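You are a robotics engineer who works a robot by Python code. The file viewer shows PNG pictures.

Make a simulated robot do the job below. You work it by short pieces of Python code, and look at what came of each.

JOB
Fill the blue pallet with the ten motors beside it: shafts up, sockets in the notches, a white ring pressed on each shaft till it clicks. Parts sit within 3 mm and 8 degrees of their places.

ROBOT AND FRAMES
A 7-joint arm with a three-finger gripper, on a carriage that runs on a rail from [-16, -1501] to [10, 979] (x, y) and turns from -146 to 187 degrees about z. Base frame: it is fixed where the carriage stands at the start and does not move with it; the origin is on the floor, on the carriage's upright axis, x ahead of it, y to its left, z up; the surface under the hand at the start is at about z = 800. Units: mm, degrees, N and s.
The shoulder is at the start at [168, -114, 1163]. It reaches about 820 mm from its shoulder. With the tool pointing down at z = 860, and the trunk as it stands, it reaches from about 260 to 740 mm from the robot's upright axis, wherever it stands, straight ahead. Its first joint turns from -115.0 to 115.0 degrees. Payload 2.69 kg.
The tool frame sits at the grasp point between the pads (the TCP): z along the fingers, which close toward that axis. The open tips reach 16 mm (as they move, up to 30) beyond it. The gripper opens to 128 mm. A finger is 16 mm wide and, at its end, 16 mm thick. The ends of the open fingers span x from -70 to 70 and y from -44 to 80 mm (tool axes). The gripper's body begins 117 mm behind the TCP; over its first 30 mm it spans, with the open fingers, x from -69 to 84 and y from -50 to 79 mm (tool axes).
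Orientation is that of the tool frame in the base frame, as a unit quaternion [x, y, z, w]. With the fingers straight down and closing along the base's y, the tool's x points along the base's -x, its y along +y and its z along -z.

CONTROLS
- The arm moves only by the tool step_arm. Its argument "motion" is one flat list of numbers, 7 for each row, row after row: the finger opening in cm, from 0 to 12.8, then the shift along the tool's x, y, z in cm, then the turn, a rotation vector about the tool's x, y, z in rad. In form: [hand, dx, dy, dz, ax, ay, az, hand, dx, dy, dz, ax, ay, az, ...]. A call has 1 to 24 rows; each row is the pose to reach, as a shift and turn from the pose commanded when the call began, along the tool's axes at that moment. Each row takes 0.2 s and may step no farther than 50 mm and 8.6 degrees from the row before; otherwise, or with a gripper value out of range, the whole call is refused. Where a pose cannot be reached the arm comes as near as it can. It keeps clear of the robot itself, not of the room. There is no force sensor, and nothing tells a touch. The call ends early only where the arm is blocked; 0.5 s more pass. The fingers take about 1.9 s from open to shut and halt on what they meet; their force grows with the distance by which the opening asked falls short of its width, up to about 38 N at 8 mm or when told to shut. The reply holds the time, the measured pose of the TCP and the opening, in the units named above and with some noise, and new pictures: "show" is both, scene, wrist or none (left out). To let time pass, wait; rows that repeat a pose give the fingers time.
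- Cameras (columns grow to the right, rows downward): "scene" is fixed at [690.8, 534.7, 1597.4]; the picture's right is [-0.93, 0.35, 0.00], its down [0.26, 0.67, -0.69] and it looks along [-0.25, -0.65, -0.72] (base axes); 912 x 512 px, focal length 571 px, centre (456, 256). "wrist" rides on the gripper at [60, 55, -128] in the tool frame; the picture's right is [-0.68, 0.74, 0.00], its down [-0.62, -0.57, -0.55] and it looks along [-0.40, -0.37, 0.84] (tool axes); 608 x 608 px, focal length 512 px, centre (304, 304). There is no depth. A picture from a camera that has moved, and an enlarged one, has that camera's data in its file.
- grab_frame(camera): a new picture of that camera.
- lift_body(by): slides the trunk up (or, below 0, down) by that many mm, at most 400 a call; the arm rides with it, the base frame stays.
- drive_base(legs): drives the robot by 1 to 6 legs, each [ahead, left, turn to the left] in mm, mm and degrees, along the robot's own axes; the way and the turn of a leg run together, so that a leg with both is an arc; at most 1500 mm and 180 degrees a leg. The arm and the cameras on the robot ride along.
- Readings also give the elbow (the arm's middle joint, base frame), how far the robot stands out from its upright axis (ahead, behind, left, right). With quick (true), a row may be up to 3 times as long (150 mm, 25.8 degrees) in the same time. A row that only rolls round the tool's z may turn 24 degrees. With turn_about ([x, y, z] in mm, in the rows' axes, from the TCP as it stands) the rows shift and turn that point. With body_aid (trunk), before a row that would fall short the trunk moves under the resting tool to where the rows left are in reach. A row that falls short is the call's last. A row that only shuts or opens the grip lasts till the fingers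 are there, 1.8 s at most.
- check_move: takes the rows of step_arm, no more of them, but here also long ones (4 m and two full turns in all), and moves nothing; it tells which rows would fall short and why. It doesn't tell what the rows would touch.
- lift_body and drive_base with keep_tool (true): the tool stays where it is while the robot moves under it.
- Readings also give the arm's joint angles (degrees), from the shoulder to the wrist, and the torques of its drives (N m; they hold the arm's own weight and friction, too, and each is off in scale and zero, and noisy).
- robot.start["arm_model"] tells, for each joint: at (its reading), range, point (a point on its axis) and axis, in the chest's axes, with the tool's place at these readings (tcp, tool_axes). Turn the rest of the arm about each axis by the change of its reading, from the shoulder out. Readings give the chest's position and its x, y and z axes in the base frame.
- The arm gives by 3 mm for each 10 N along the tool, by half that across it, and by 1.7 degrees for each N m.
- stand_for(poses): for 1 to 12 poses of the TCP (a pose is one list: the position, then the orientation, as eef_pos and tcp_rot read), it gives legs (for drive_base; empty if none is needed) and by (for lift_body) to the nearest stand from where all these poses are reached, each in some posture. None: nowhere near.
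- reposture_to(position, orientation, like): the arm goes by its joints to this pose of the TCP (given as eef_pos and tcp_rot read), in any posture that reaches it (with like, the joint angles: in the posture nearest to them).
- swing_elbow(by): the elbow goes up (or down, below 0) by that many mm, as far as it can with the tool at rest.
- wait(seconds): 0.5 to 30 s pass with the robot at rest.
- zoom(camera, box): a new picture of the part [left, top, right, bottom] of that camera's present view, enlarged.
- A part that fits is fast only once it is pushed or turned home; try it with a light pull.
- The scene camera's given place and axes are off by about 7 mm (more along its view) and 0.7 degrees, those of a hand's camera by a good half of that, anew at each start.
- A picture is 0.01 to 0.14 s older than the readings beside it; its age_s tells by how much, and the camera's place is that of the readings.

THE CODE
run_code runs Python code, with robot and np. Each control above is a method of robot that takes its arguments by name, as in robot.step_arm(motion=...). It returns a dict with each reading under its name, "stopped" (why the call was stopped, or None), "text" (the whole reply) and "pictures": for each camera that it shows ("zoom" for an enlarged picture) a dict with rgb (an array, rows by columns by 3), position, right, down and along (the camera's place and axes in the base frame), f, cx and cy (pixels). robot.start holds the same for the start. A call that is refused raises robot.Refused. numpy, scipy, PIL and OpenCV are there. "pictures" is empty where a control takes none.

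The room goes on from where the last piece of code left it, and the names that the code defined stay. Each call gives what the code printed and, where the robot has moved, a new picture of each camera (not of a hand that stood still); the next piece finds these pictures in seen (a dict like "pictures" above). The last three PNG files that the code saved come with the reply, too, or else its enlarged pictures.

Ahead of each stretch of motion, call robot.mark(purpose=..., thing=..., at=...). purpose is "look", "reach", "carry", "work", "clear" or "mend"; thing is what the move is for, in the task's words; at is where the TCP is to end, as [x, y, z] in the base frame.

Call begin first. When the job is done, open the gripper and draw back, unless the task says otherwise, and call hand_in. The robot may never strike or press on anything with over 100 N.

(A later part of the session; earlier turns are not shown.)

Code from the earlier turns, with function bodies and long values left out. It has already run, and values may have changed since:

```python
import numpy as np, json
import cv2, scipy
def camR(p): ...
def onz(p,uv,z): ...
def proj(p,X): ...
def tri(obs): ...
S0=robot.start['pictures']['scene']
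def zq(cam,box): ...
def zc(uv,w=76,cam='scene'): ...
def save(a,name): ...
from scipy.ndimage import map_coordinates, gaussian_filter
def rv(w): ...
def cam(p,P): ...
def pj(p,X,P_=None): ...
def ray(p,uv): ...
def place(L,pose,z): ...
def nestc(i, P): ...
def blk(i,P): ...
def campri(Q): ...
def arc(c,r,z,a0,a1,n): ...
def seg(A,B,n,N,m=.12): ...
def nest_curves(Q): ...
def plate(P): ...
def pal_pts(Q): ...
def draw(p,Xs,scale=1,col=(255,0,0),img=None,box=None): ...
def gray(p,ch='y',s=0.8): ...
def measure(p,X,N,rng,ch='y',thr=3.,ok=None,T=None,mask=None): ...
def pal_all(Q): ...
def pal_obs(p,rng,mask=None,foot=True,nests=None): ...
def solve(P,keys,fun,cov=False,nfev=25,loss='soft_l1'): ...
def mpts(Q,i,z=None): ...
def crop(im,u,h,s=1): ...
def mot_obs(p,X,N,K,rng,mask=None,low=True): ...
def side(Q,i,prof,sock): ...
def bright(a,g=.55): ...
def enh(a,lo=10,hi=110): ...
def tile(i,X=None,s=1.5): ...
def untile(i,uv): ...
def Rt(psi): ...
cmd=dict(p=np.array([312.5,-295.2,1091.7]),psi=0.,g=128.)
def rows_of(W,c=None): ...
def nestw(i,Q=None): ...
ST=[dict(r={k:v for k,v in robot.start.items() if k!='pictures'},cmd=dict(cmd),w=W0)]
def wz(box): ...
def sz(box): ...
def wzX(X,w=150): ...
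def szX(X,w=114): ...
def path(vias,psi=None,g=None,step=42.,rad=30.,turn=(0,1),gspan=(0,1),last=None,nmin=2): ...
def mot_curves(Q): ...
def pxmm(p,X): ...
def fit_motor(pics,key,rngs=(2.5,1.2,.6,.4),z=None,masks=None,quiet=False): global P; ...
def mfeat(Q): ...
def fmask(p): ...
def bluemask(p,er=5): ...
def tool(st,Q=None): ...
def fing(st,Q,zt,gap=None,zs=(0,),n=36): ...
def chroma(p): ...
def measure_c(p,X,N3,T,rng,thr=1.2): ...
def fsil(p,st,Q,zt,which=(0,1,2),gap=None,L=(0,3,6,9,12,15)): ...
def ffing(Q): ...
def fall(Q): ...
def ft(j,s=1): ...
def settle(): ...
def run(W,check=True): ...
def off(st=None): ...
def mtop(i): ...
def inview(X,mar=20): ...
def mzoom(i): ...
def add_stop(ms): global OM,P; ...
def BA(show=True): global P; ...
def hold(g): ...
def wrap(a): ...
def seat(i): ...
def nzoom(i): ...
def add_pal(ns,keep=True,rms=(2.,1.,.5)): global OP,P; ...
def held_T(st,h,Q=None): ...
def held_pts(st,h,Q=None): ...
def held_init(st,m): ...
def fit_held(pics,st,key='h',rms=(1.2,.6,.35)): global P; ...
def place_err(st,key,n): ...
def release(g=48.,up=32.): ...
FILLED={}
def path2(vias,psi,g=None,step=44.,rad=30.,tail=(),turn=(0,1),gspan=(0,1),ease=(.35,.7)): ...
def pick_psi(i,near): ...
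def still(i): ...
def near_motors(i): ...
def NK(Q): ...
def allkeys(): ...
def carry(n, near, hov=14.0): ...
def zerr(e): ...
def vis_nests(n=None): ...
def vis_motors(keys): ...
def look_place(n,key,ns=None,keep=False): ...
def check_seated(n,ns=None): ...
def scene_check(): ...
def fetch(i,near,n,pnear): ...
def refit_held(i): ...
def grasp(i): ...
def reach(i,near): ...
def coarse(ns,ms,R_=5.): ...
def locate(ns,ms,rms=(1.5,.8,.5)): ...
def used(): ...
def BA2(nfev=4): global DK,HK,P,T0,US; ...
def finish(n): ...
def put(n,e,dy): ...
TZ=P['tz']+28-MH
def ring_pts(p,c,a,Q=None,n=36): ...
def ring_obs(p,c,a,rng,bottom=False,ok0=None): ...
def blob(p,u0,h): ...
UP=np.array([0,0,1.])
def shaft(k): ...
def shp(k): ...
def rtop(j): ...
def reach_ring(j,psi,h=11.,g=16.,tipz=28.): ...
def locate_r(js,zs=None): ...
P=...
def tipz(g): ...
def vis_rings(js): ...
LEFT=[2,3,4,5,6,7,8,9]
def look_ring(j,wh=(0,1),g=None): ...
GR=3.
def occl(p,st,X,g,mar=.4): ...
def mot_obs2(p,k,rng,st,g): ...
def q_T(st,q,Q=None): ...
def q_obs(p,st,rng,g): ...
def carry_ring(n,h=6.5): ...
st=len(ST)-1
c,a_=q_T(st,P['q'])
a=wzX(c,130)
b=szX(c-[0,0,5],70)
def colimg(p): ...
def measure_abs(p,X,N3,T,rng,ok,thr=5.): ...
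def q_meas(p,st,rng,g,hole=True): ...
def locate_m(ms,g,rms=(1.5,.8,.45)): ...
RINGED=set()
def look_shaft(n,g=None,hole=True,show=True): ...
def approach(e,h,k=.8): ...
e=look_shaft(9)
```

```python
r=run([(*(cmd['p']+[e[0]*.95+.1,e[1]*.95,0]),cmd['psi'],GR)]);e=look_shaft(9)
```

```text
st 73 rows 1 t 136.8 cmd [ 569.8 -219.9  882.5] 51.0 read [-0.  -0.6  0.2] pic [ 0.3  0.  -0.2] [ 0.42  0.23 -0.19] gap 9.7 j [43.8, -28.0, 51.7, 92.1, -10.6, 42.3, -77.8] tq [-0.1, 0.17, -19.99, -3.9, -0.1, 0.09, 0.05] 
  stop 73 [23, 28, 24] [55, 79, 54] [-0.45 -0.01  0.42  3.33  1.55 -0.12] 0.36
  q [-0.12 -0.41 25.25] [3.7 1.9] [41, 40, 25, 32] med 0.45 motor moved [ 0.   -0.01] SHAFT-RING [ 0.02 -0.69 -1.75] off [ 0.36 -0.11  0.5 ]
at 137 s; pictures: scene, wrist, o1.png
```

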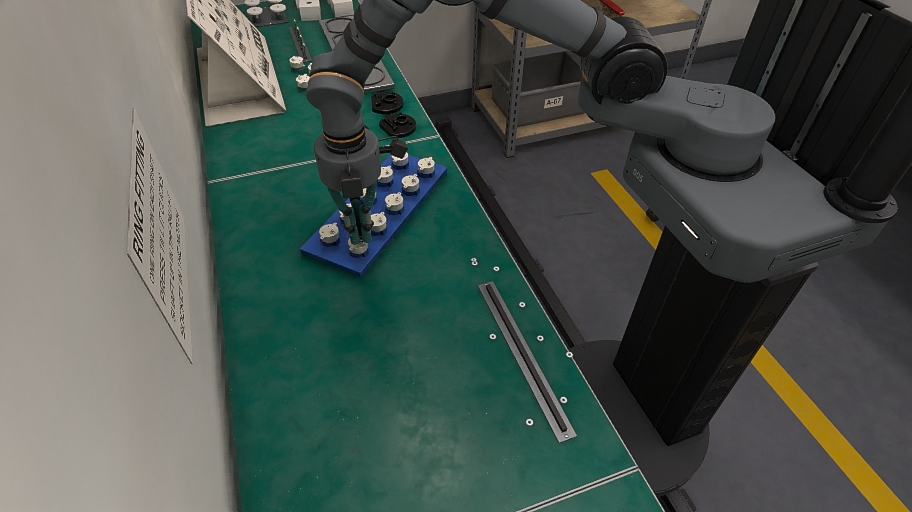

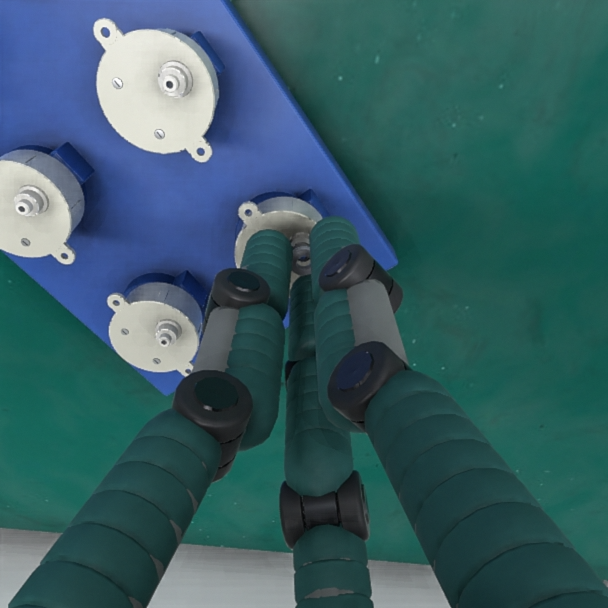

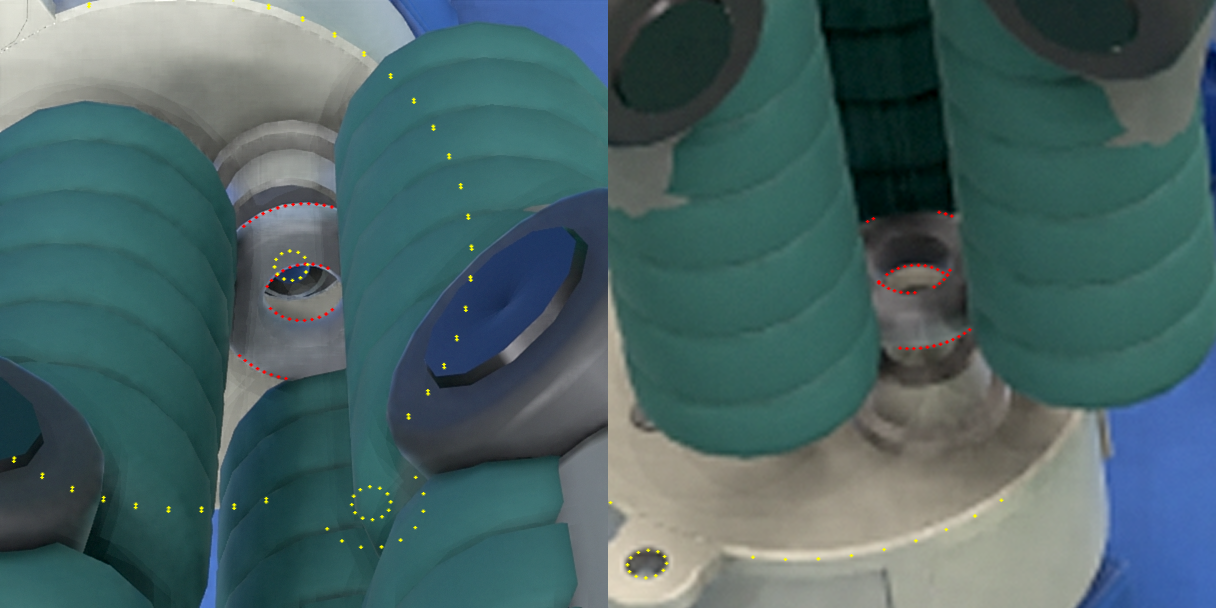

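```python
p=cmd['p']+[e[0],e[1]*.85,0]
r=run([(*(p+[0,0,-.8]),cmd['psi'],GR),(*(p+[0,0,e[2]-1.2+.3]),cmd['psi'],GR)]);e=look_shaft(9,hole=False)
```

```text
st 74 rows 2 t 137.5 cmd [ 569.9 -220.5  879.8] 51.0 read [0.2 0.4 1.6] pic [1.  1.5 2. ] [ 0.27  0.1  -0.2 ] gap 9.7 j [43.8, -28.0, 51.9, 92.2, -10.5, 41.9, -77.7] tq [0.69, -0.26, -20.34, -3.42, 0.04, -0.01, 0.05] 
  stop 74 [23, 28, 24] [55, 79, 54] [-1.1  -1.05 -0.81  2.02  0.32 -0.97] 0.39
  q [-0.04 -0.46 25.3 ] [6.  1.3] [20, 18, 24, 30] med 0.4 motor moved [-0.18  0.43] SHAFT-RING [-0.1  -0.08 -0.01] off [0.22 0.5  1.45]
at 138 s; pictures: scene, wrist, o1.png
```

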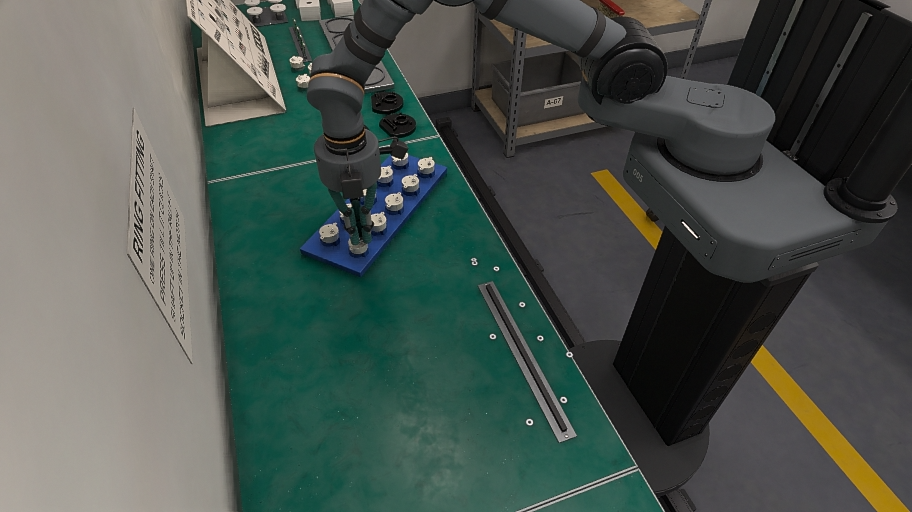

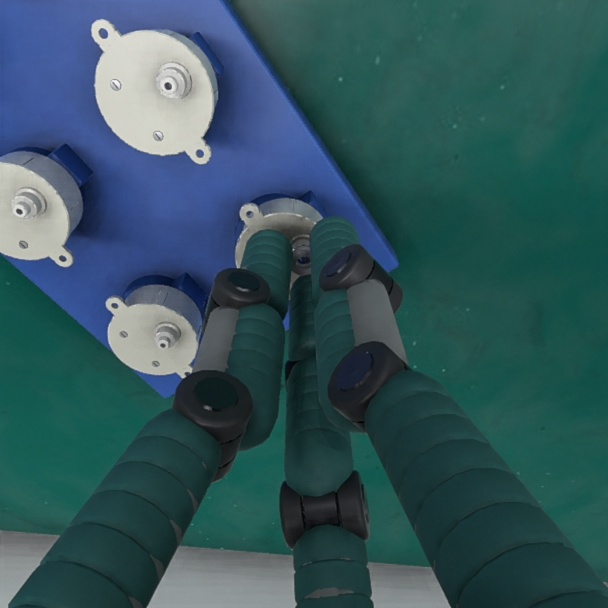

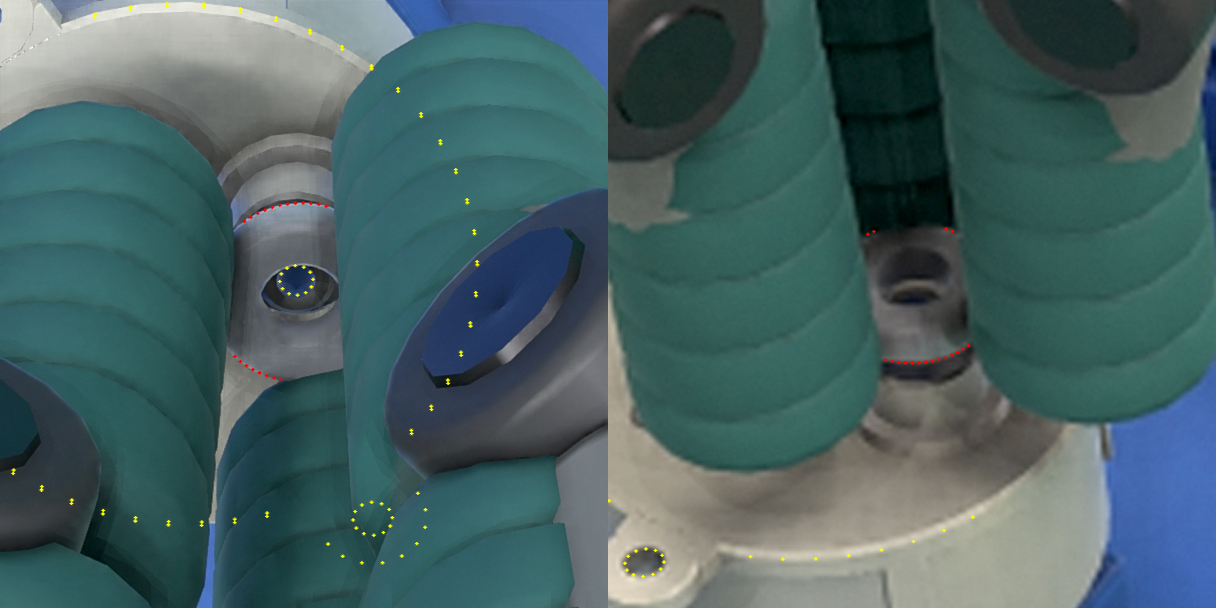

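```python
robot.mark(purpose='work',thing='ring',at=list(shaft(29)+[0,0,P['rt']+P['q'][2]-3.1]))
M29=P['m29'].copy()
p=cmd['p']+[e[0],e[1],0]
r=run([(*(p+[0,0,z]),cmd['psi'],GR) for z in (-2,-4,-5.5)]);e=look_shaft(9,hole=False)
c,a_=q_T(len(ST)-1,P['q']);a=wzX(c,102);b=szX(c-[0,0,5],70)
save(np.hstack([enh(a['rgb'],5,220),crop(cv2.resize(enh(b['rgb'],5,200),None,fx=1.52,fy=1.52,interpolation=cv2.INTER_CUBIC),(456,256),200,1.52)[:608,:608]]),'o2')
```

```text
st 75 rows 3 t 138.3 cmd [ 569.8 -220.6  874.3] 51.0 read [ 0.6 -0.   4.3] pic [0.4 0.4 4.1] [ 0.26  0.08 -0.27] gap 9.7 j [43.8, -27.9, 52.6, 91.8, -10.3, 41.5, -77.8] tq [-0.06, -0.01, -16.56, -3.12, 0.01, -0.18, 0.03] 
  stop 75 [23, 28, 24] [53, 79, 49] [-0.03 -0.93 -0.47  3.1   0.1  -0.1 ] 0.37
  q [-0.01 -0.57 25.38] [5.2 1.6] [19, 16, 24, 30] med 0.42 motor moved [ 0.49 -0.66] SHAFT-RING [-0.16  0.31  2.99] off [ 0.76 -0.43  4.04]
at 138 s; pictures: scene, wrist, o1.png, o2.png
```

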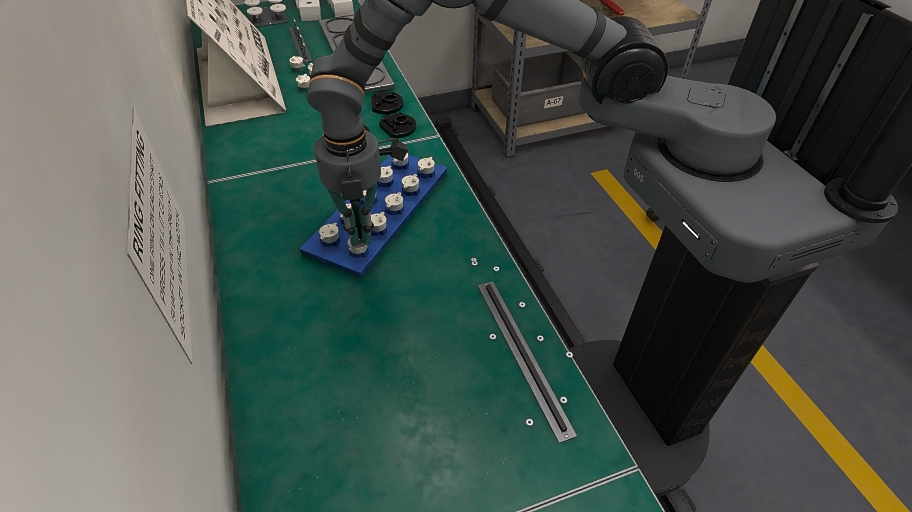

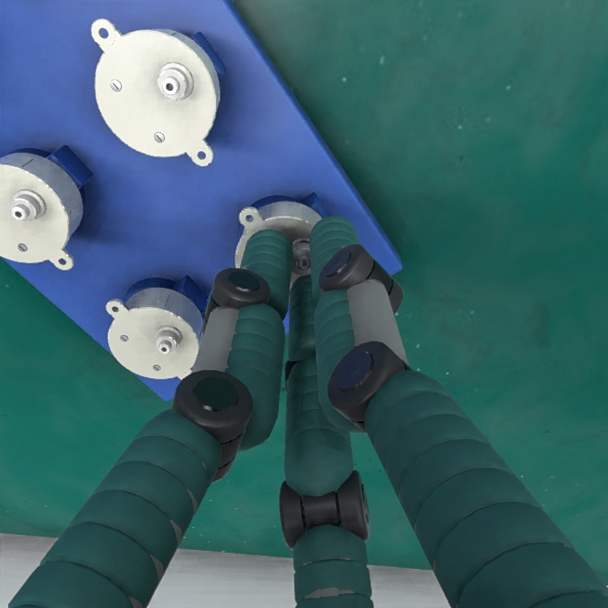

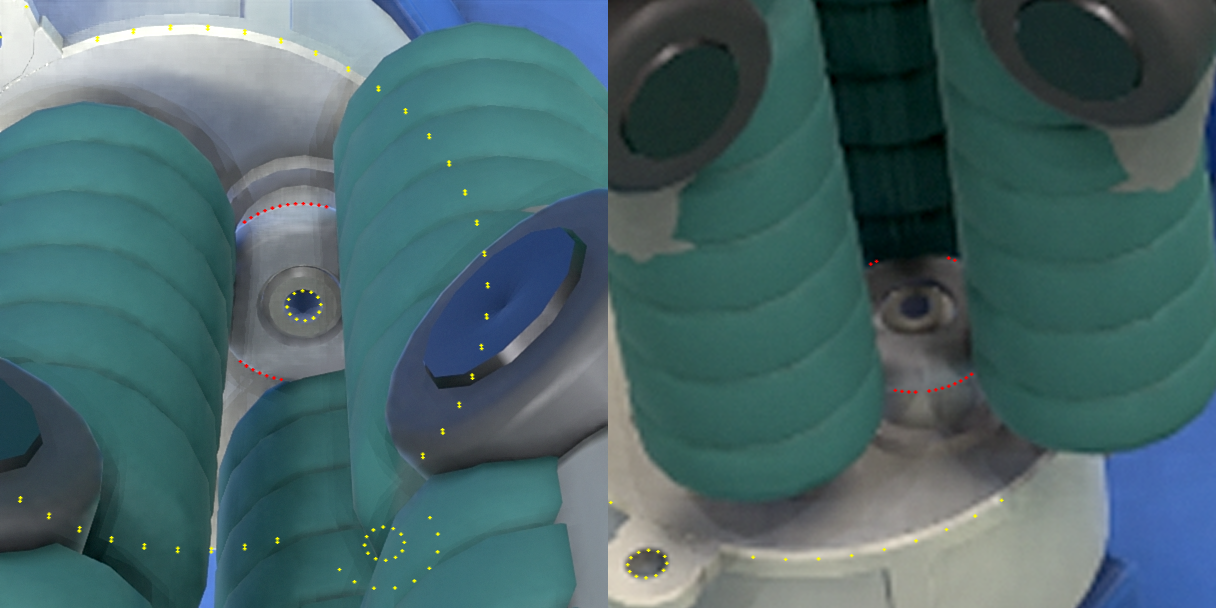

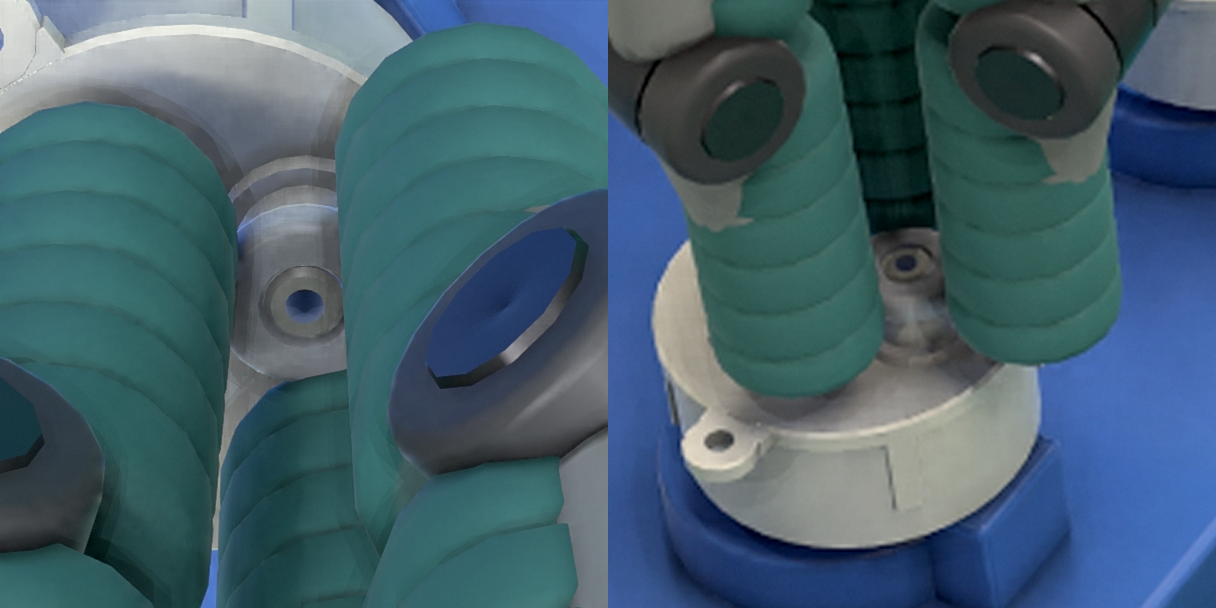

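```python
zseat=cmd['p'][2]+off()[2];p=cmd['p'].copy()+[.3,-.2,0]
r=run([(p[0],p[1],zseat+z,cmd['psi'],GR) for z in (0,2.2)])
def motor6(n,g,gs=True):
    """free 6-DOF fit of a seated motor: returns shift of shaft tip and tilt"""
    st=len(ST)-1;k=20+n;ms=[j for j in vis_motors(FILLED.values()) if j!=k][:4];f0=locate_m(ms,g)
    m=P['m%d'%k];c=mtop(k);pics=[mzoom(k),szX(c,80)];P['d6']=np.zeros(6);L,N0,K=mot_curves(P);Rz=rv([0,0,m[2]])
    def T(Q): return rv(Q['d6'][3:])@Rz,c+Q['d6'][:3]
    best=(-1,0)
    for z in np.arange(-1,4.1,.5):
        X=L@Rz.T+c+[0,0,z];N=N0@Rz.T;s=0
        for p in pics:
            a=mot_obs(p,X,N,K,max(2,.3*pxmm(p,c)),low=False);s+=(~occl(p,st,X[a[0]],g)).sum()
        if s>best[0]: best=(s,z)
    P['d6'][2]=best[1]
    for rm in (1.,.6,.35):
        R,o=T(P);X=L@R.T+o;N=N0@R.T;O=[]
        for p in pics:
            s=pxmm(p,c);a=mot_obs(p,X,N,K,max(2,rm*s),low=False);kp=~occl(p,st,X[a[0]],g);O.append((p,s*.1)+tuple(x[kp] for x in a))
        def f(Q):
            R,o=T(Q);X=L@R.T+o
            return np.concatenate([f0(Q),Q['d6']/[1,1,3,.05,.05,.03]]+[((pj(p,X[i],Q)-u)*n_).sum(1)/s for p,s,i,u,n_ in O])
        Q,r=solve(P,['n%d'%st,'d6'],f);P.update(Q)
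    R,o=T(P);X=L@R.T+o;tip=o+R@[-P['sx'],0,P['sh']]
    print('  motor',n,'shift',P['d6'][:3].round(2),'rot',np.degrees(P['d6'][3:]).round(2),'tip shift',(tip-shaft(k)).round(2),[len(x[2]) for x in O],np.median(abs(r.fun)).round(2),'off',off().round(2))
    save(np.hstack([draw(pics[0],X[O[0][2]]),crop(draw(pics[1],X[O[1][2]],1.6),pj(pics[1],c),190,1.6)[:608,:608]]),'o2')
    return R,o,tip
R_,o_,tip=motor6(9,10.)
c,a_=q_T(len(ST)-1,P['q']);print('ring top - tip',(c-tip).round(2))
a=wzX(c,102);save(enh(a['rgb'],5,220),'o1')
```

```text
st 76 rows 2 t 139.1 cmd [ 570.1 -220.8  880.5] 51.0 read [-0.7 -0.1 -1.2] pic [ 0.5  0.1 -1.5] [ 0.25  0.24 -0.12] gap 9.7 j [43.8, -27.9, 52.3, 92.0, -10.4, 41.7, -77.9] tq [1.01, -0.37, -20.95, -3.64, 0.06, -0.02, 0.05] 
  stop 76 [23, 28, 24] [55, 80, 46] [-1.07 -0.63 -0.24  4.33  0.59 -2.07] 0.38
  motor 9 shift [-0.36 -0.43  0.86] rot [-0.39 -1.11  0.22] tip shift [-0.54 -0.39  0.71] [29, 35] 0.38 off [-0.02 -0.56 -1.37]
ring top - tip [ 0.07 -0.03 -0.09]
at 139 s; pictures: scene, wrist, o2.png, o1.png
```

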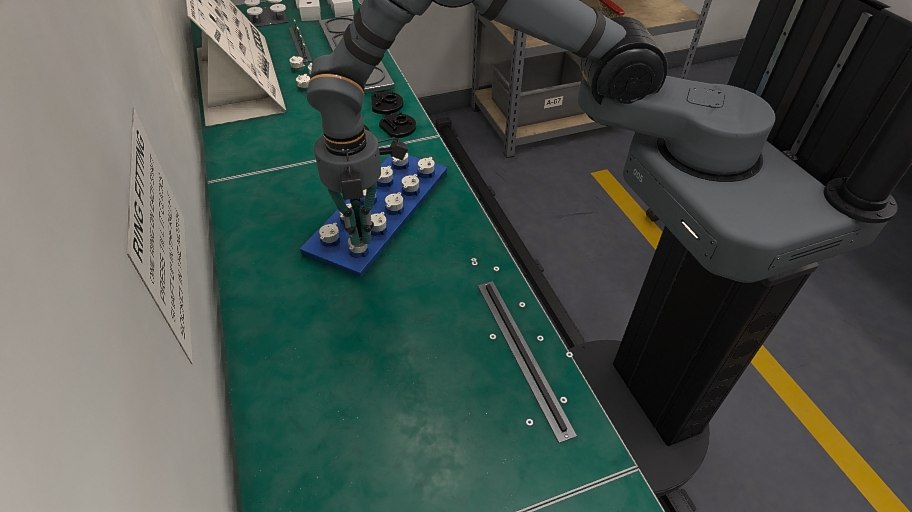

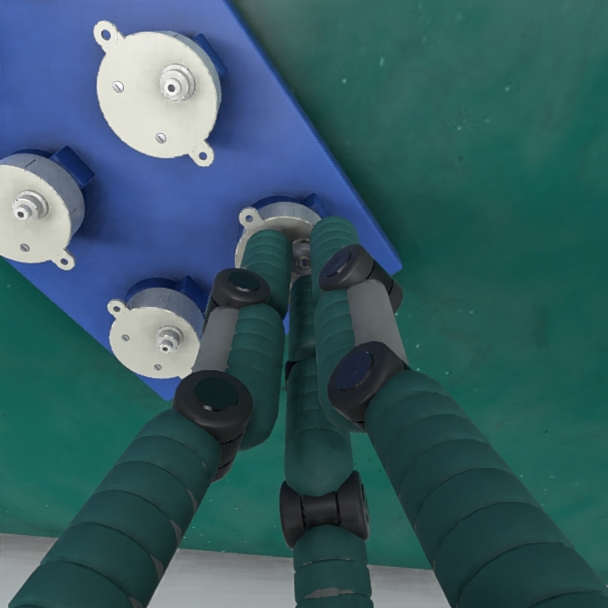

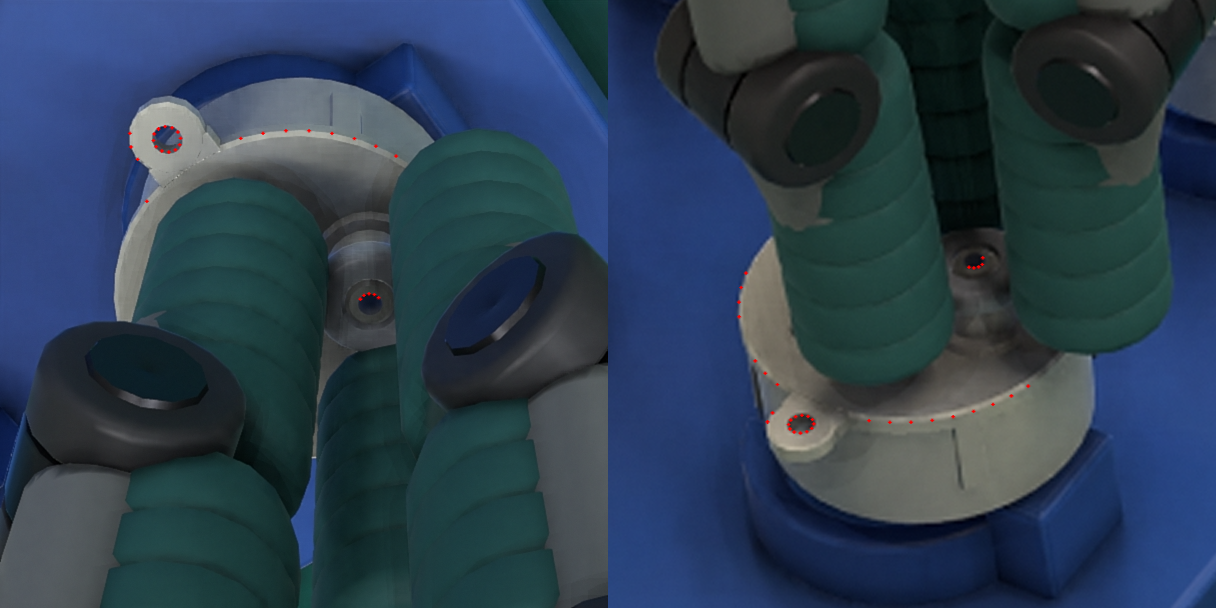

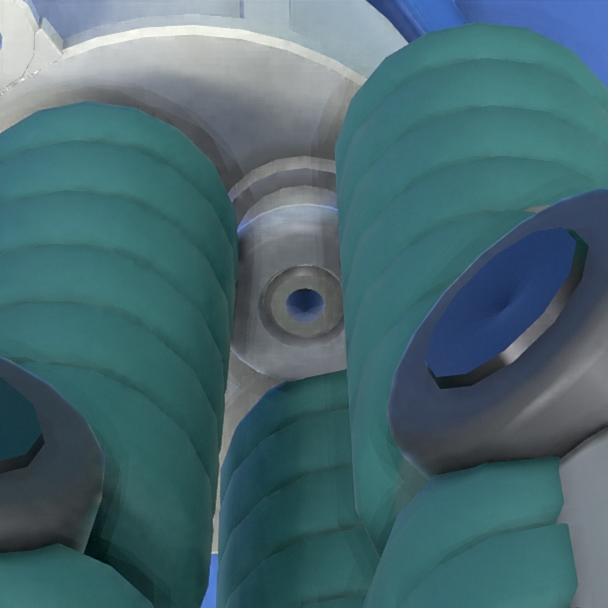

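```python
def ring_release(lift,up=17.):
    p=cmd['p']+[0,0,-lift-.6*off()[2]*0]
    robot.mark(purpose='clear',thing='ring',at=list(p+[0,0,up]))
    return run([(*p,cmd['psi'],GR),(*p,cmd['psi'],16.),(*(p+[0,0,up*.35]),cmd['psi'],16.),(*(p+[0,0,up]),cmd['psi'],16.)])
def ring_check(n):
    k=20+n;st=len(ST)-1;RINGED.add(k)
    R,o,tip=motor6(n,16.3)
    P['m%d'%k]=P['m%d'%k]+[P['d6'][0],P['d6'][1],P['d6'][5]]
    a=wzX(tip,102);b=szX(tip,60);ax=R[:,2];P['c3']=tip-ax*.2
    for rm in (.6,.35):
        O=[]
        for p in (a,b):
            X,N,T,K=ring_pts(p,P['c3'],ax,P,72);O.append((p,pxmm(p,tip)*.1)+measure_abs(p,X,N,T,max(2,rm*pxmm(p,tip)),(K<2)&~occl(p,st,X,16.3),3.))
        Q,r=solve(P,['c3'],lambda Q:np.concatenate([((pj(p,ring_pts(p,Q['c3'],ax,Q,72)[0][i],Q)-u)*n_).sum(1)/s for p,s,i,u,n_ in O]));P.update(Q)
    print('RING',n,'top - tip',(P['c3']-tip).round(2),[len(x[2]) for x in O],np.median(abs(r.fun)).round(2))
    save(np.hstack([a['rgb'],crop(cv2.resize(b['rgb'],None,fx=1.52,fy=1.52,interpolation=cv2.INTER_CUBIC),(456,256),200,1.52)[:608,:608]]),'o3')
ring_release(1.6);ring_check(9)
```

```text
st 77 rows 4 t 140.4 cmd [ 570.1 -220.8  895.9] 51.0 read [-0.3  1.4 -0.8] pic [-0.5  0.5 -1.2] [ 0.31  0.13 -0.27] gap 16.0 j [43.7, -27.8, 49.8, 92.5, -11.0, 44.0, -78.3] tq [-0.4, 0.03, -20.45, -4.12, -0.07, 0.14, -0.01] 
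  stop 77 [23, 28, 24] [59, 78, 37] [-0.52  0.27  0.57  2.72  0.28  0.31] 0.33
  motor 9 shift [-0.35 -0.55 -0.17] rot [ 0.02 -0.08 -0.15] tip shift [-0.34 -0.54 -0.17] [42, 62] 0.4 off [-0.64  0.8  -0.49]
RING 9 top - tip [-0.01  0.03  0.14] [108, 100] 0.81
at 140 s; pictures: scene, wrist, o2.png, o3.png
```

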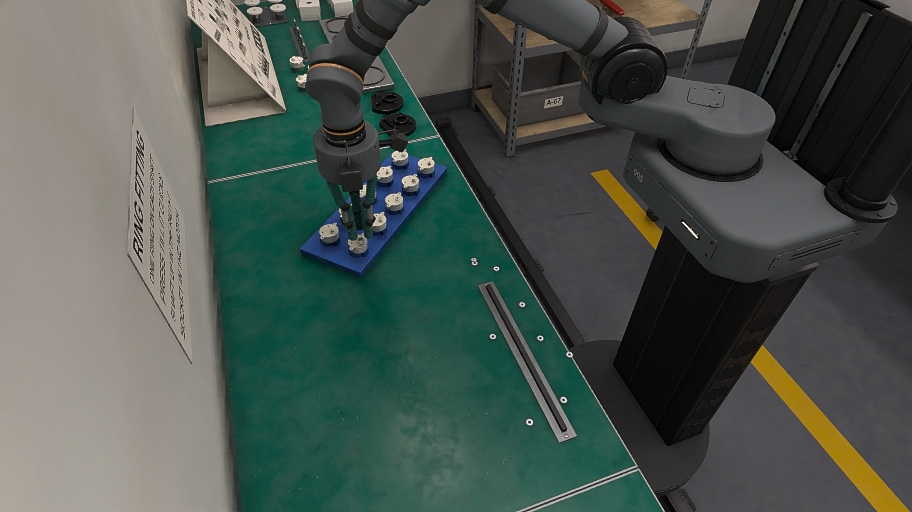

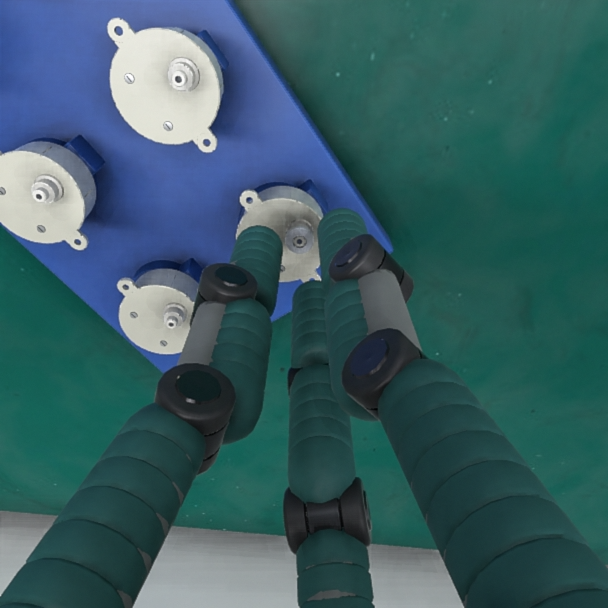

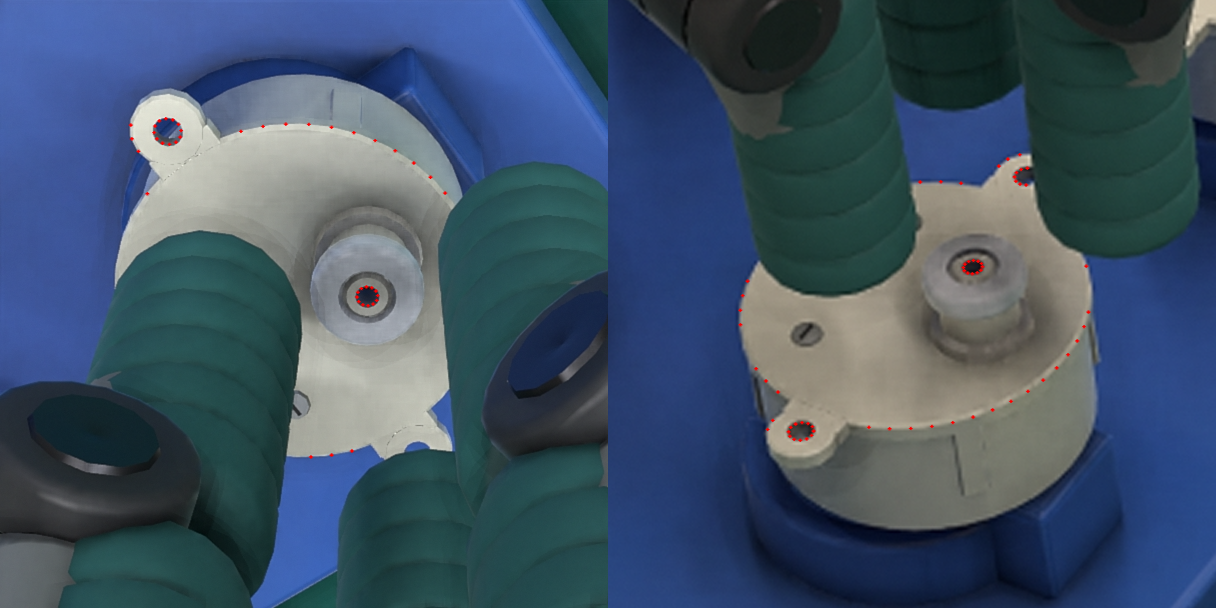

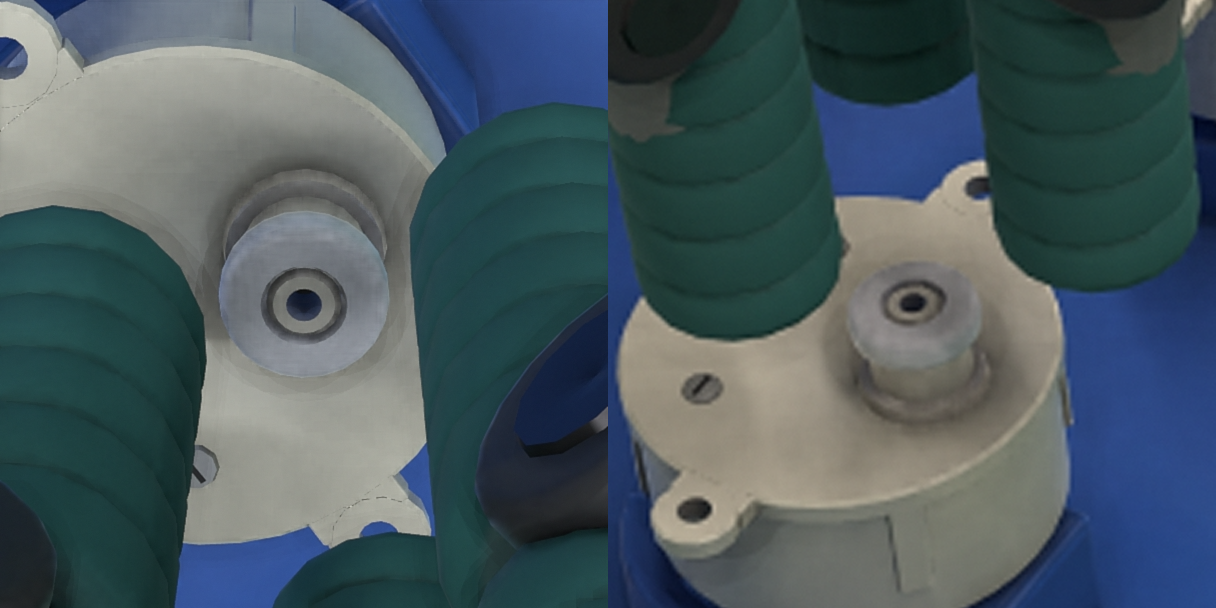

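```python
def ring_still(j):
    p=szX(rtop(j),100);return len(ring_obs(p,rtop(j),UP,2)[0])
def scene_pair(psi):
    """the two fingers nearest the scene camera"""
    R=Rt(psi);v=S0['position']-cmd['p'];s=[(R@[np.cos(a),np.sin(a),0])@v for a in np.radians([90,210,330])]
    return tuple(sorted(np.argsort(s)[1:]))
def lower_on_ring(j,d,hh=.9,g=16.):
    p=cmd['p'];o=off();t=np.array([p[0]+d[0]+.4*o[0],p[1]+d[1]+.3*o[1],TZ+tipz(g)+hh])
    run([(t[0],t[1],p[2]+f*(t[2]-p[2]),cmd['psi'],g) for f in (.4,.8,1)])
    return look_ring(j,scene_pair(cmd['psi']))
def close_on_ring(j,d,h,bias=(0,0)):
    t=cmd['p']+[d[0]*.9+bias[0],d[1]*.9+bias[1],0];t[2]=TZ+tipz(10)-.55
    W=[(*t,cmd['psi'],12.8),(*t,cmd['psi'],GR)]
    if np.hypot(d[0]+bias[0],d[1]+bias[1])>.6: W=[(t[0],t[1],max(cmd['p'][2],TZ+tipz(16)+.5),cmd['psi'],16.)]+W
    r=run(W);LEFT.remove(j)
    st=len(ST)-1;P['q']=np.array([0,0,25.3,0,0]);c,a_=q_T(st,P['q']);A=wzX(c,102);g=r['finger_gap']+.3
    for rm in (1.2,.6,.3):
        i,u,n=q_meas(A,st,rm*pxmm(A,c),g)
        Q,rr=solve(P,['q'],lambda Q:np.r_[(Q['q']-[0,0,25.3,0,0])/[1,1,.2,.1,.1],((pj(A,ring_pts(A,*q_T(st,Q['q'],Q),Q,72)[0][i],Q)-u)*n).sum(1)/2]);P.update(Q)
    print('  gripped: gap',r['finger_gap'],'q',P['q'][:3].round(2),np.degrees(P['q'][3:]).round(1),len(i),np.median(abs(rr.fun)).round(2))
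    save(draw(A,ring_pts(A,*q_T(st,P['q']),P,72)[0][i],img=enh(A['rgb'],5,170)),'o2')
    assert 8.8<r['finger_gap']<11.3 and np.hypot(*P['q'][:2])<1.0 and len(i)>28 and abs(P['q'][3:]).max()<.12
def fetch_ring(j,psi,n):
    c=ring_still(j);assert c>38,c
    reach_ring(j,psi,h=10.,tipz=28.8);d,h=look_ring(j,scene_pair(psi));assert np.hypot(*d[:2])<4.5
    d,h=lower_on_ring(j,d);close_on_ring(j,d,h)
    carry_ring(n);return look_shaft(n)
e=fetch_ring(5,30.,4)
```

```text
st 78 rows 11 t 143.3 cmd [414.1  28.  838.9] 30.0 read [-1.  -2.2 -2.6] pic [ 1.1 -2.4 -0.6] [-0.14 -0.04 -0.06] gap 16.0 j [47.8, -77.7, 47.6, 128.6, -3.6, 4.4, 1.4] tq [0.01, 0.23, -16.4, -0.58, 0.01, -0.03, -0.01] 
  stop 78 [5, 4] [35, 54] (np.float64(-0.5), np.float64(-0.5)) [-0.11 -0.74 -0.51  0.42  0.23 -1.45] 0.4
  ring-tool [-0.97  3.21] tips above table 8.98 off [ 0.97 -3.21 -1.01] 46 0.36
st 79 rows 3 t 144.5 cmd [413.5  30.3 829.8] 30.0 read [-0.6 -1.2  0. ] pic [ 0.8 -1.4 -1.4] [-0.05 -0.12 -0.16] gap 16.0 j [50.7, -81.4, 49.8, 125.7, -3.4, 5.2, 1.7] tq [-0.43, -0.33, -16.27, -1.31, 0.01, -0.06, 0.02] 
  stop 79 [5, 4] [48, 54] (np.float64(0.5), np.float64(-1.5)) [-0.07 -1.36  1.17  0.27  0.16 -0.46] 0.43
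  ring-tool [-0.16  0.54] tips above table 0.69 off [ 0.74 -2.78 -0.18] 45 0.38
st 80 rows 2 t 145.3 cmd [413.4  30.7 827.6] 30.0 read [ 0.4 -0.3  0.2] pic [ 0.  -1.1  1.2] [-0.12 -0.1  -0.2 ] gap 9.9 j [50.6, -81.4, 50.1, 125.5, -3.5, 5.1, 1.9] tq [0.42, -0.12, -15.15, -0.98, 0.01, 0.05, 0.0] 
  gripped: gap 9.9 q [ 0.15  0.01 25.19] [0.3 0.6] 43 0.48
st 81 rows 13 t 148.3 cmd [ 614.  -267.3  887.7] 54.5 read [ 0.1 -1.1  0.5] pic [ 0.4 -0.5 -2.3] [-0.17 -0.07 -0.01] gap 9.9 j [45.9, -26.8, 61.1, 68.6, -15.9, 58.7, -89.2] tq [0.89, -0.32, -23.14, -4.33, 0.06, -0.02, 0.0] 
  stop 81 [23, 29] [79, 69] [-0.31 -0.05  1.4   0.17 -0.09 -0.87] 0.37
  q [ 0.17  0.07 25.26] [1.6 0.4] [42, 45, 23, 37] med 0.37 motor moved [0.02 0.06] SHAFT-RING [-0.01  0.77 -5.55] off [ 0.08 -0.47 -0.88]
at 148 s; pictures: scene, wrist, o2.png, o1.png
```

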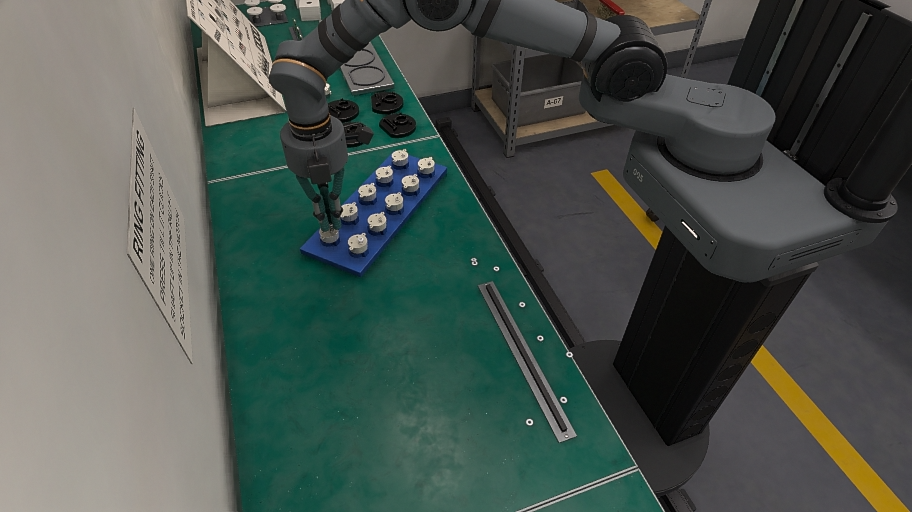

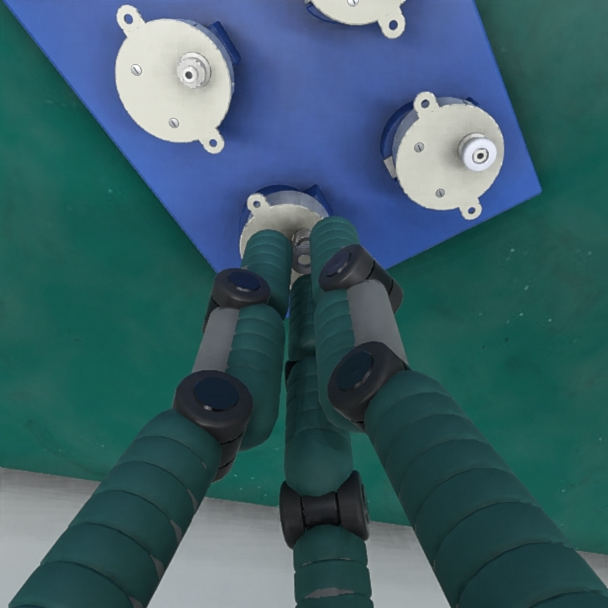

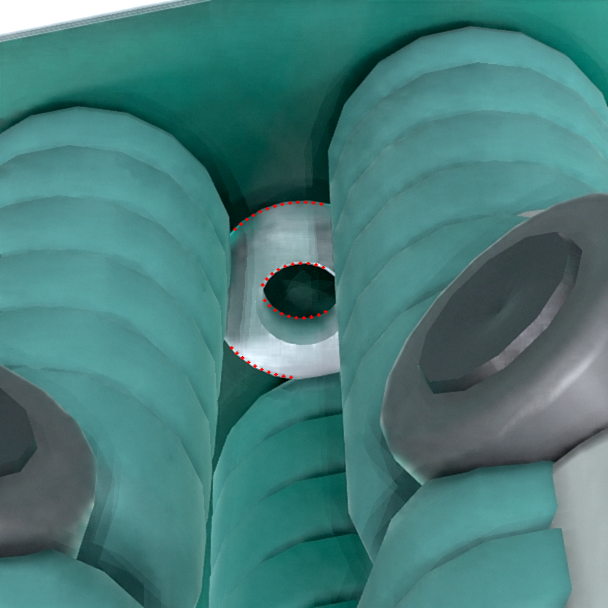

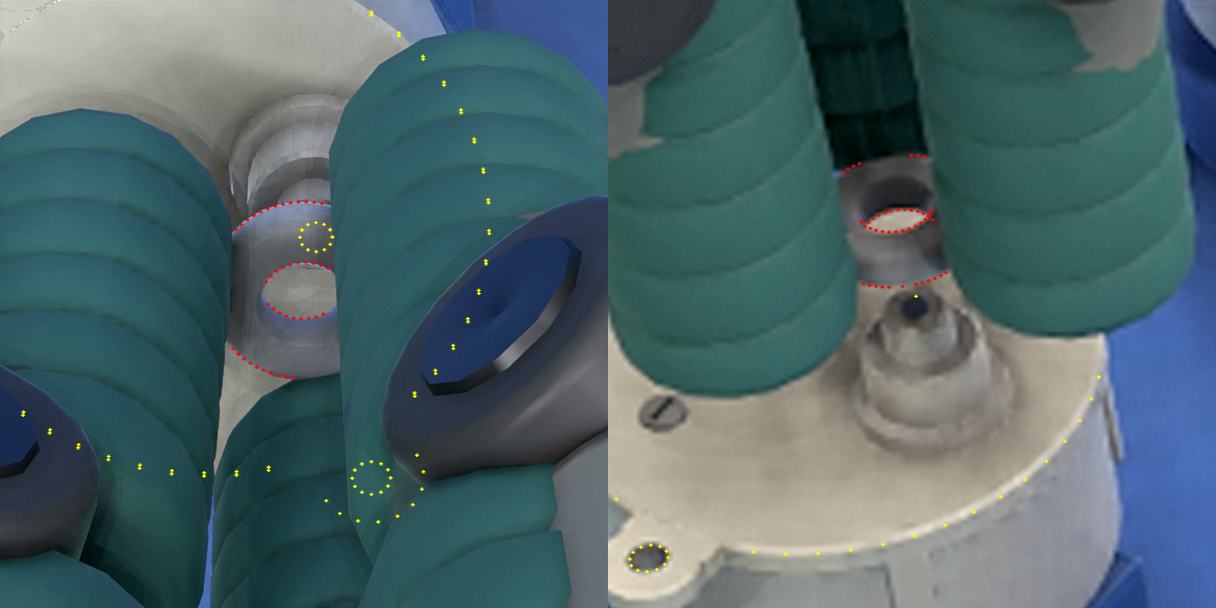

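```python
def look_shaft(n,g=None,hole=True,qs=None):
    st=len(ST)-1;k=20+n;g=ST[st]['r']['finger_gap']+.3 if g is None else g
    qs=np.array([.5,.5,.7,.05,.05] if qs is None else qs)
    ms=[j for j in vis_motors(FILLED.values()) if j!=k][:4]
    f0=locate_m(ms,g)
    c,a=q_T(st,P['q']);A=wzX(c,102);B=szX(shaft(k),80);Mw=mzoom(k);q0=P['q'].copy();m0=P['m%d'%k].copy()
    for rm in (.9,.5,.3):
        OQ=[(p,pxmm(p,c)*.1)+q_meas(p,st,max(2,(rm if qs[0]>.2 else .35)*pxmm(p,c)),g,hole) for p in (A,B)]
        OT=[(p,pxmm(p,c)*.1)+mot_obs2(p,k,max(2,rm*pxmm(p,c)),st,g) for p in (Mw,B)]
        OT=[o[:2]+tuple(x[o[2]<len(mot_curves(P)[0])-12] for x in o[2:]) for o in OT]
        def f(Q):
            c,a=q_T(st,Q['q'],Q);H=mpts(Q,k,mtop(k)[2])[0]
            return np.concatenate([f0(Q),(Q['q']-q0)/qs,(Q['m%d'%k]-m0)/[.1,.1,.005]]+[((pj(p,ring_pts(p,c,a,Q,72)[0][i],Q)-u)*n_).sum(1)/s for p,s,i,u,n_ in OQ]+[((pj(p,H[i],Q)-u)*n_).sum(1)/s for p,s,i,u,n_ in OT])
        Q,r=solve(P,['n%d'%st,'q','m%d'%k],f);P.update(Q)
    c,a=q_T(st,P['q']);e=shaft(k)-(c-a*P['rt'])
    print('  q',P['q'][:3].round(2),np.degrees(P['q'][3:]).round(1),[len(o[2]) for o in OQ+OT],'med',np.median(abs(r.fun)).round(2),'motor moved',(P['m%d'%k]-m0)[:2].round(2),'SHAFT-RING',e.round(2),'off',off().round(2))
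    H=mpts(P,k,mtop(k)[2])[0]
    ia=draw(A,ring_pts(A,c,a,P,72)[0][OQ[0][2]],img=enh(A['rgb'],5,220));ia=draw(A,H,col=(255,255,0),img=ia)
    ib=draw(B,ring_pts(B,c,a,P,72)[0][OQ[1][2]],2.5,img=cv2.resize(enh(B['rgb'],5,200),None,fx=2.5,fy=2.5,interpolation=cv2.INTER_CUBIC));ib=draw(B,H[OT[1][2]],2.5,col=(255,255,0),img=ib)
    save(np.hstack([ia,crop(ib,pj(B,shaft(k)),122,2.5)[:608,:608]]),'o1')
    return e
QS=[.06,.06,.06,.005,.005]
def engage(n,e):
    p=cmd['p'].copy();o=off();t=p+[e[0]+.4*o[0],e[1]+.3*o[1],e[2]+o[2]+1.7]
    run([(t[0],t[1],p[2]+(t[2]-p[2])*.55,cmd['psi'],GR),(*t,cmd['psi'],GR)]);e=look_shaft(n,qs=QS)
    for it in range(3):
        if np.hypot(*e[:2])<.75: break
        o=off();run([(*(cmd['p']+[e[0]+.15*o[0],e[1]+.15*o[1],max(0,e[2]+1.)]),cmd['psi'],GR)]);e=look_shaft(n,qs=QS)
    else: raise RuntimeError('not aligned')
    o=off();p=cmd['p']+[e[0]+.15*o[0],e[1]+.15*o[1],0];dz=e[2]+o[2]-1.1
    run([(*(p+[0,0,min(0,e[2]+1.)]),cmd['psi'],GR),(*(p+[0,0,dz]),cmd['psi'],GR)])
    return look_shaft(n,hole=False,qs=QS)
def press(n,e,over=4.8):
    assert np.hypot(*e[:2])<.5,e
    zseat=cmd['p'][2]+off()[2]+e[2]-2.95
    robot.mark(purpose='work',thing='ring',at=[cmd['p'][0],cmd['p'][1],zseat])
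    p=cmd['p']+[e[0],e[1],0];dz=zseat-over-p[2]
    run([(*(p+[0,0,dz*f]),cmd['psi'],GR) for f in (.35,.7,1)]);e=look_shaft(n,hole=False,qs=[.1,.1,.2,.01,.01])
    return e
def pull(n,e):
    assert e[2]>2.6,e
    zseat=cmd['p'][2]+off()[2];p=cmd['p'].copy()
    run([(p[0],p[1],zseat+z,cmd['psi'],GR) for z in (0,2.6)])
    R_,o_,tip=motor6(n,ST[-1]['r']['finger_gap']+.3)
    c,a_=q_T(len(ST)-1,P['q']);rise=cmd['p'][2]+off()[2]-zseat;print('  PULL: hand rose',round(rise,2),'tip rose',round((tip-shaft(20+n))[2],2),'ring top - tip',(c-tip).round(2))
    assert rise>.6 and abs((c-tip)[2])<.4
    ring_release(2.6+.3);ring_check(n)
e=engage(4,e);e=press(4,e);pull(4,e)
```

```text
st 82 rows 2 t 148.9 cmd [ 614.1 -266.7  883. ] 54.5 read [ 1.  -0.6  0. ] pic [ 0.5  1.2 -0.1] [-0.13 -0.08  0.09] gap 9.9 j [45.7, -26.6, 61.7, 68.2, -15.8, 58.4, -89.1] tq [0.81, -0.24, -22.23, -4.51, 0.05, -0.03, 0.04] 
  stop 82 [23, 29] [79, 69] [ 0.64 -1.66  0.31  0.15  0.89 -3.06] 0.36
  q [ 0.16  0.06 25.26] [1.5 0.4] [42, 42, 25, 33] med 0.39 motor moved [ 0.01 -0.01] SHAFT-RING [-1.09  0.13 -1.89] off [ 1.13 -0.49  0.19]
st 83 rows 1 t 149.4 cmd [ 613.2 -266.6  883. ] 54.5 read [0.3 0.1 0.3] pic [ 2.1  0.4 -0. ] [-0.1  -0.1   0.02] gap 9.9 j [45.9, -26.9, 61.5, 68.7, -15.7, 58.0, -88.9] tq [0.81, -0.23, -22.95, -4.48, 0.0, 0.07, 0.02] 
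  stop 83 [23, 29] [79, 69] [-1.03 -0.62 -0.06  0.03  0.68 -1.74] 0.38
  q [ 0.15  0.07 25.25] [1.3 0.6] [41, 40, 25, 34] med 0.42 motor moved [-0.  0.] SHAFT-RING [-0.15 -0.23 -1.66] off [ 1.12 -0.21 -0.05]
st 84 rows 2 t 150.3 cmd [ 613.2 -266.9  880.2] 54.5 read [ 0.6 -0.7 -1.2] pic [ 1.1 -1.7 -0.1] [-0.13 -0.12 -0.04] gap 9.9 j [45.8, -26.6, 62.1, 68.3, -15.6, 57.8, -89.1] tq [1.11, -0.4, -22.74, -4.44, 0.04, -0.05, 0.05] 
  stop 84 [23, 29] [79, 69] [ 0.04  0.27 -0.44  0.02  0.01 -1.09] 0.35
  q [ 0.26 -0.05 25.23] [1.4 0.6] [24, 19, 24, 31] med 0.35 motor moved [ 0.23 -0.93] SHAFT-RING [-0.07  0.31  1.54] off [ 1.1  -1.35 -0.46]
st 85 rows 3 t 151.0 cmd [ 613.1 -266.6  873.5] 54.5 read [ 0.5 -0.5  4.3] pic [ 0.7 -0.1  4.2] [-0.25 -0.4  -0.07] gap 9.9 j [46.0, -26.9, 62.1, 68.8, -15.3, 56.8, -88.6] tq [0.3, -0.18, -15.31, -2.32, 0.13, 0.18, 0.02] 
  stop 85 [23, 29] [80, 69] [-0.06 -1.18  0.45  0.13 -0.01 -0.57] 0.34
  q [ 0.22 -0.11 25.42] [1.8 0.8] [23, 12, 23, 29] med 0.37 motor moved [-0.34  0.32] SHAFT-RING [-0.12  0.27  3.21] off [ 0.65 -1.21  4.72]
st 86 rows 2 t 151.8 cmd [ 613.1 -266.6  880.8] 54.5 read [-1.4 -0.4 -1.7] pic [ 0.4 -1.6 -0.7] [-0.2  -0.13 -0.03] gap 9.9 j [46.0, -26.9, 61.7, 69.1, -15.4, 57.2, -88.8] tq [0.22, -0.04, -23.27, -4.72, -0.09, 0.2, -0.01] 
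  stop 86 [23, 29] [80, 69] [-0.8   0.64 -0.61  0.09 -0.34 -1.72] 0.35
  motor 4 shift [-0.74  0.03  0.11] rot [-2.69 -0.44 -0.52] tip shift [-0.75  0.47 -0.22] [28, 7] 0.36 off [-0.42 -0.91 -1.34]
  PULL: hand rose 1.26 tip rose -0.22 ring top - tip [-0.41 -0.28  1.06]
Traceback (most recent call last):
  File "code67", line 48, in <module>
    e=engage(4,e);e=press(4,e);pull(4,e)
                               ~~~~^^^^^
  File "code67", line 46, in pull
    assert rise>.6 and abs((c-tip)[2])<.4
           ^^^^^^^^^^^^^^^^^^^^^^^^^^^^^^
AssertionError
at 152 s; pictures: scene, wrist, o1.png, o2.png
```

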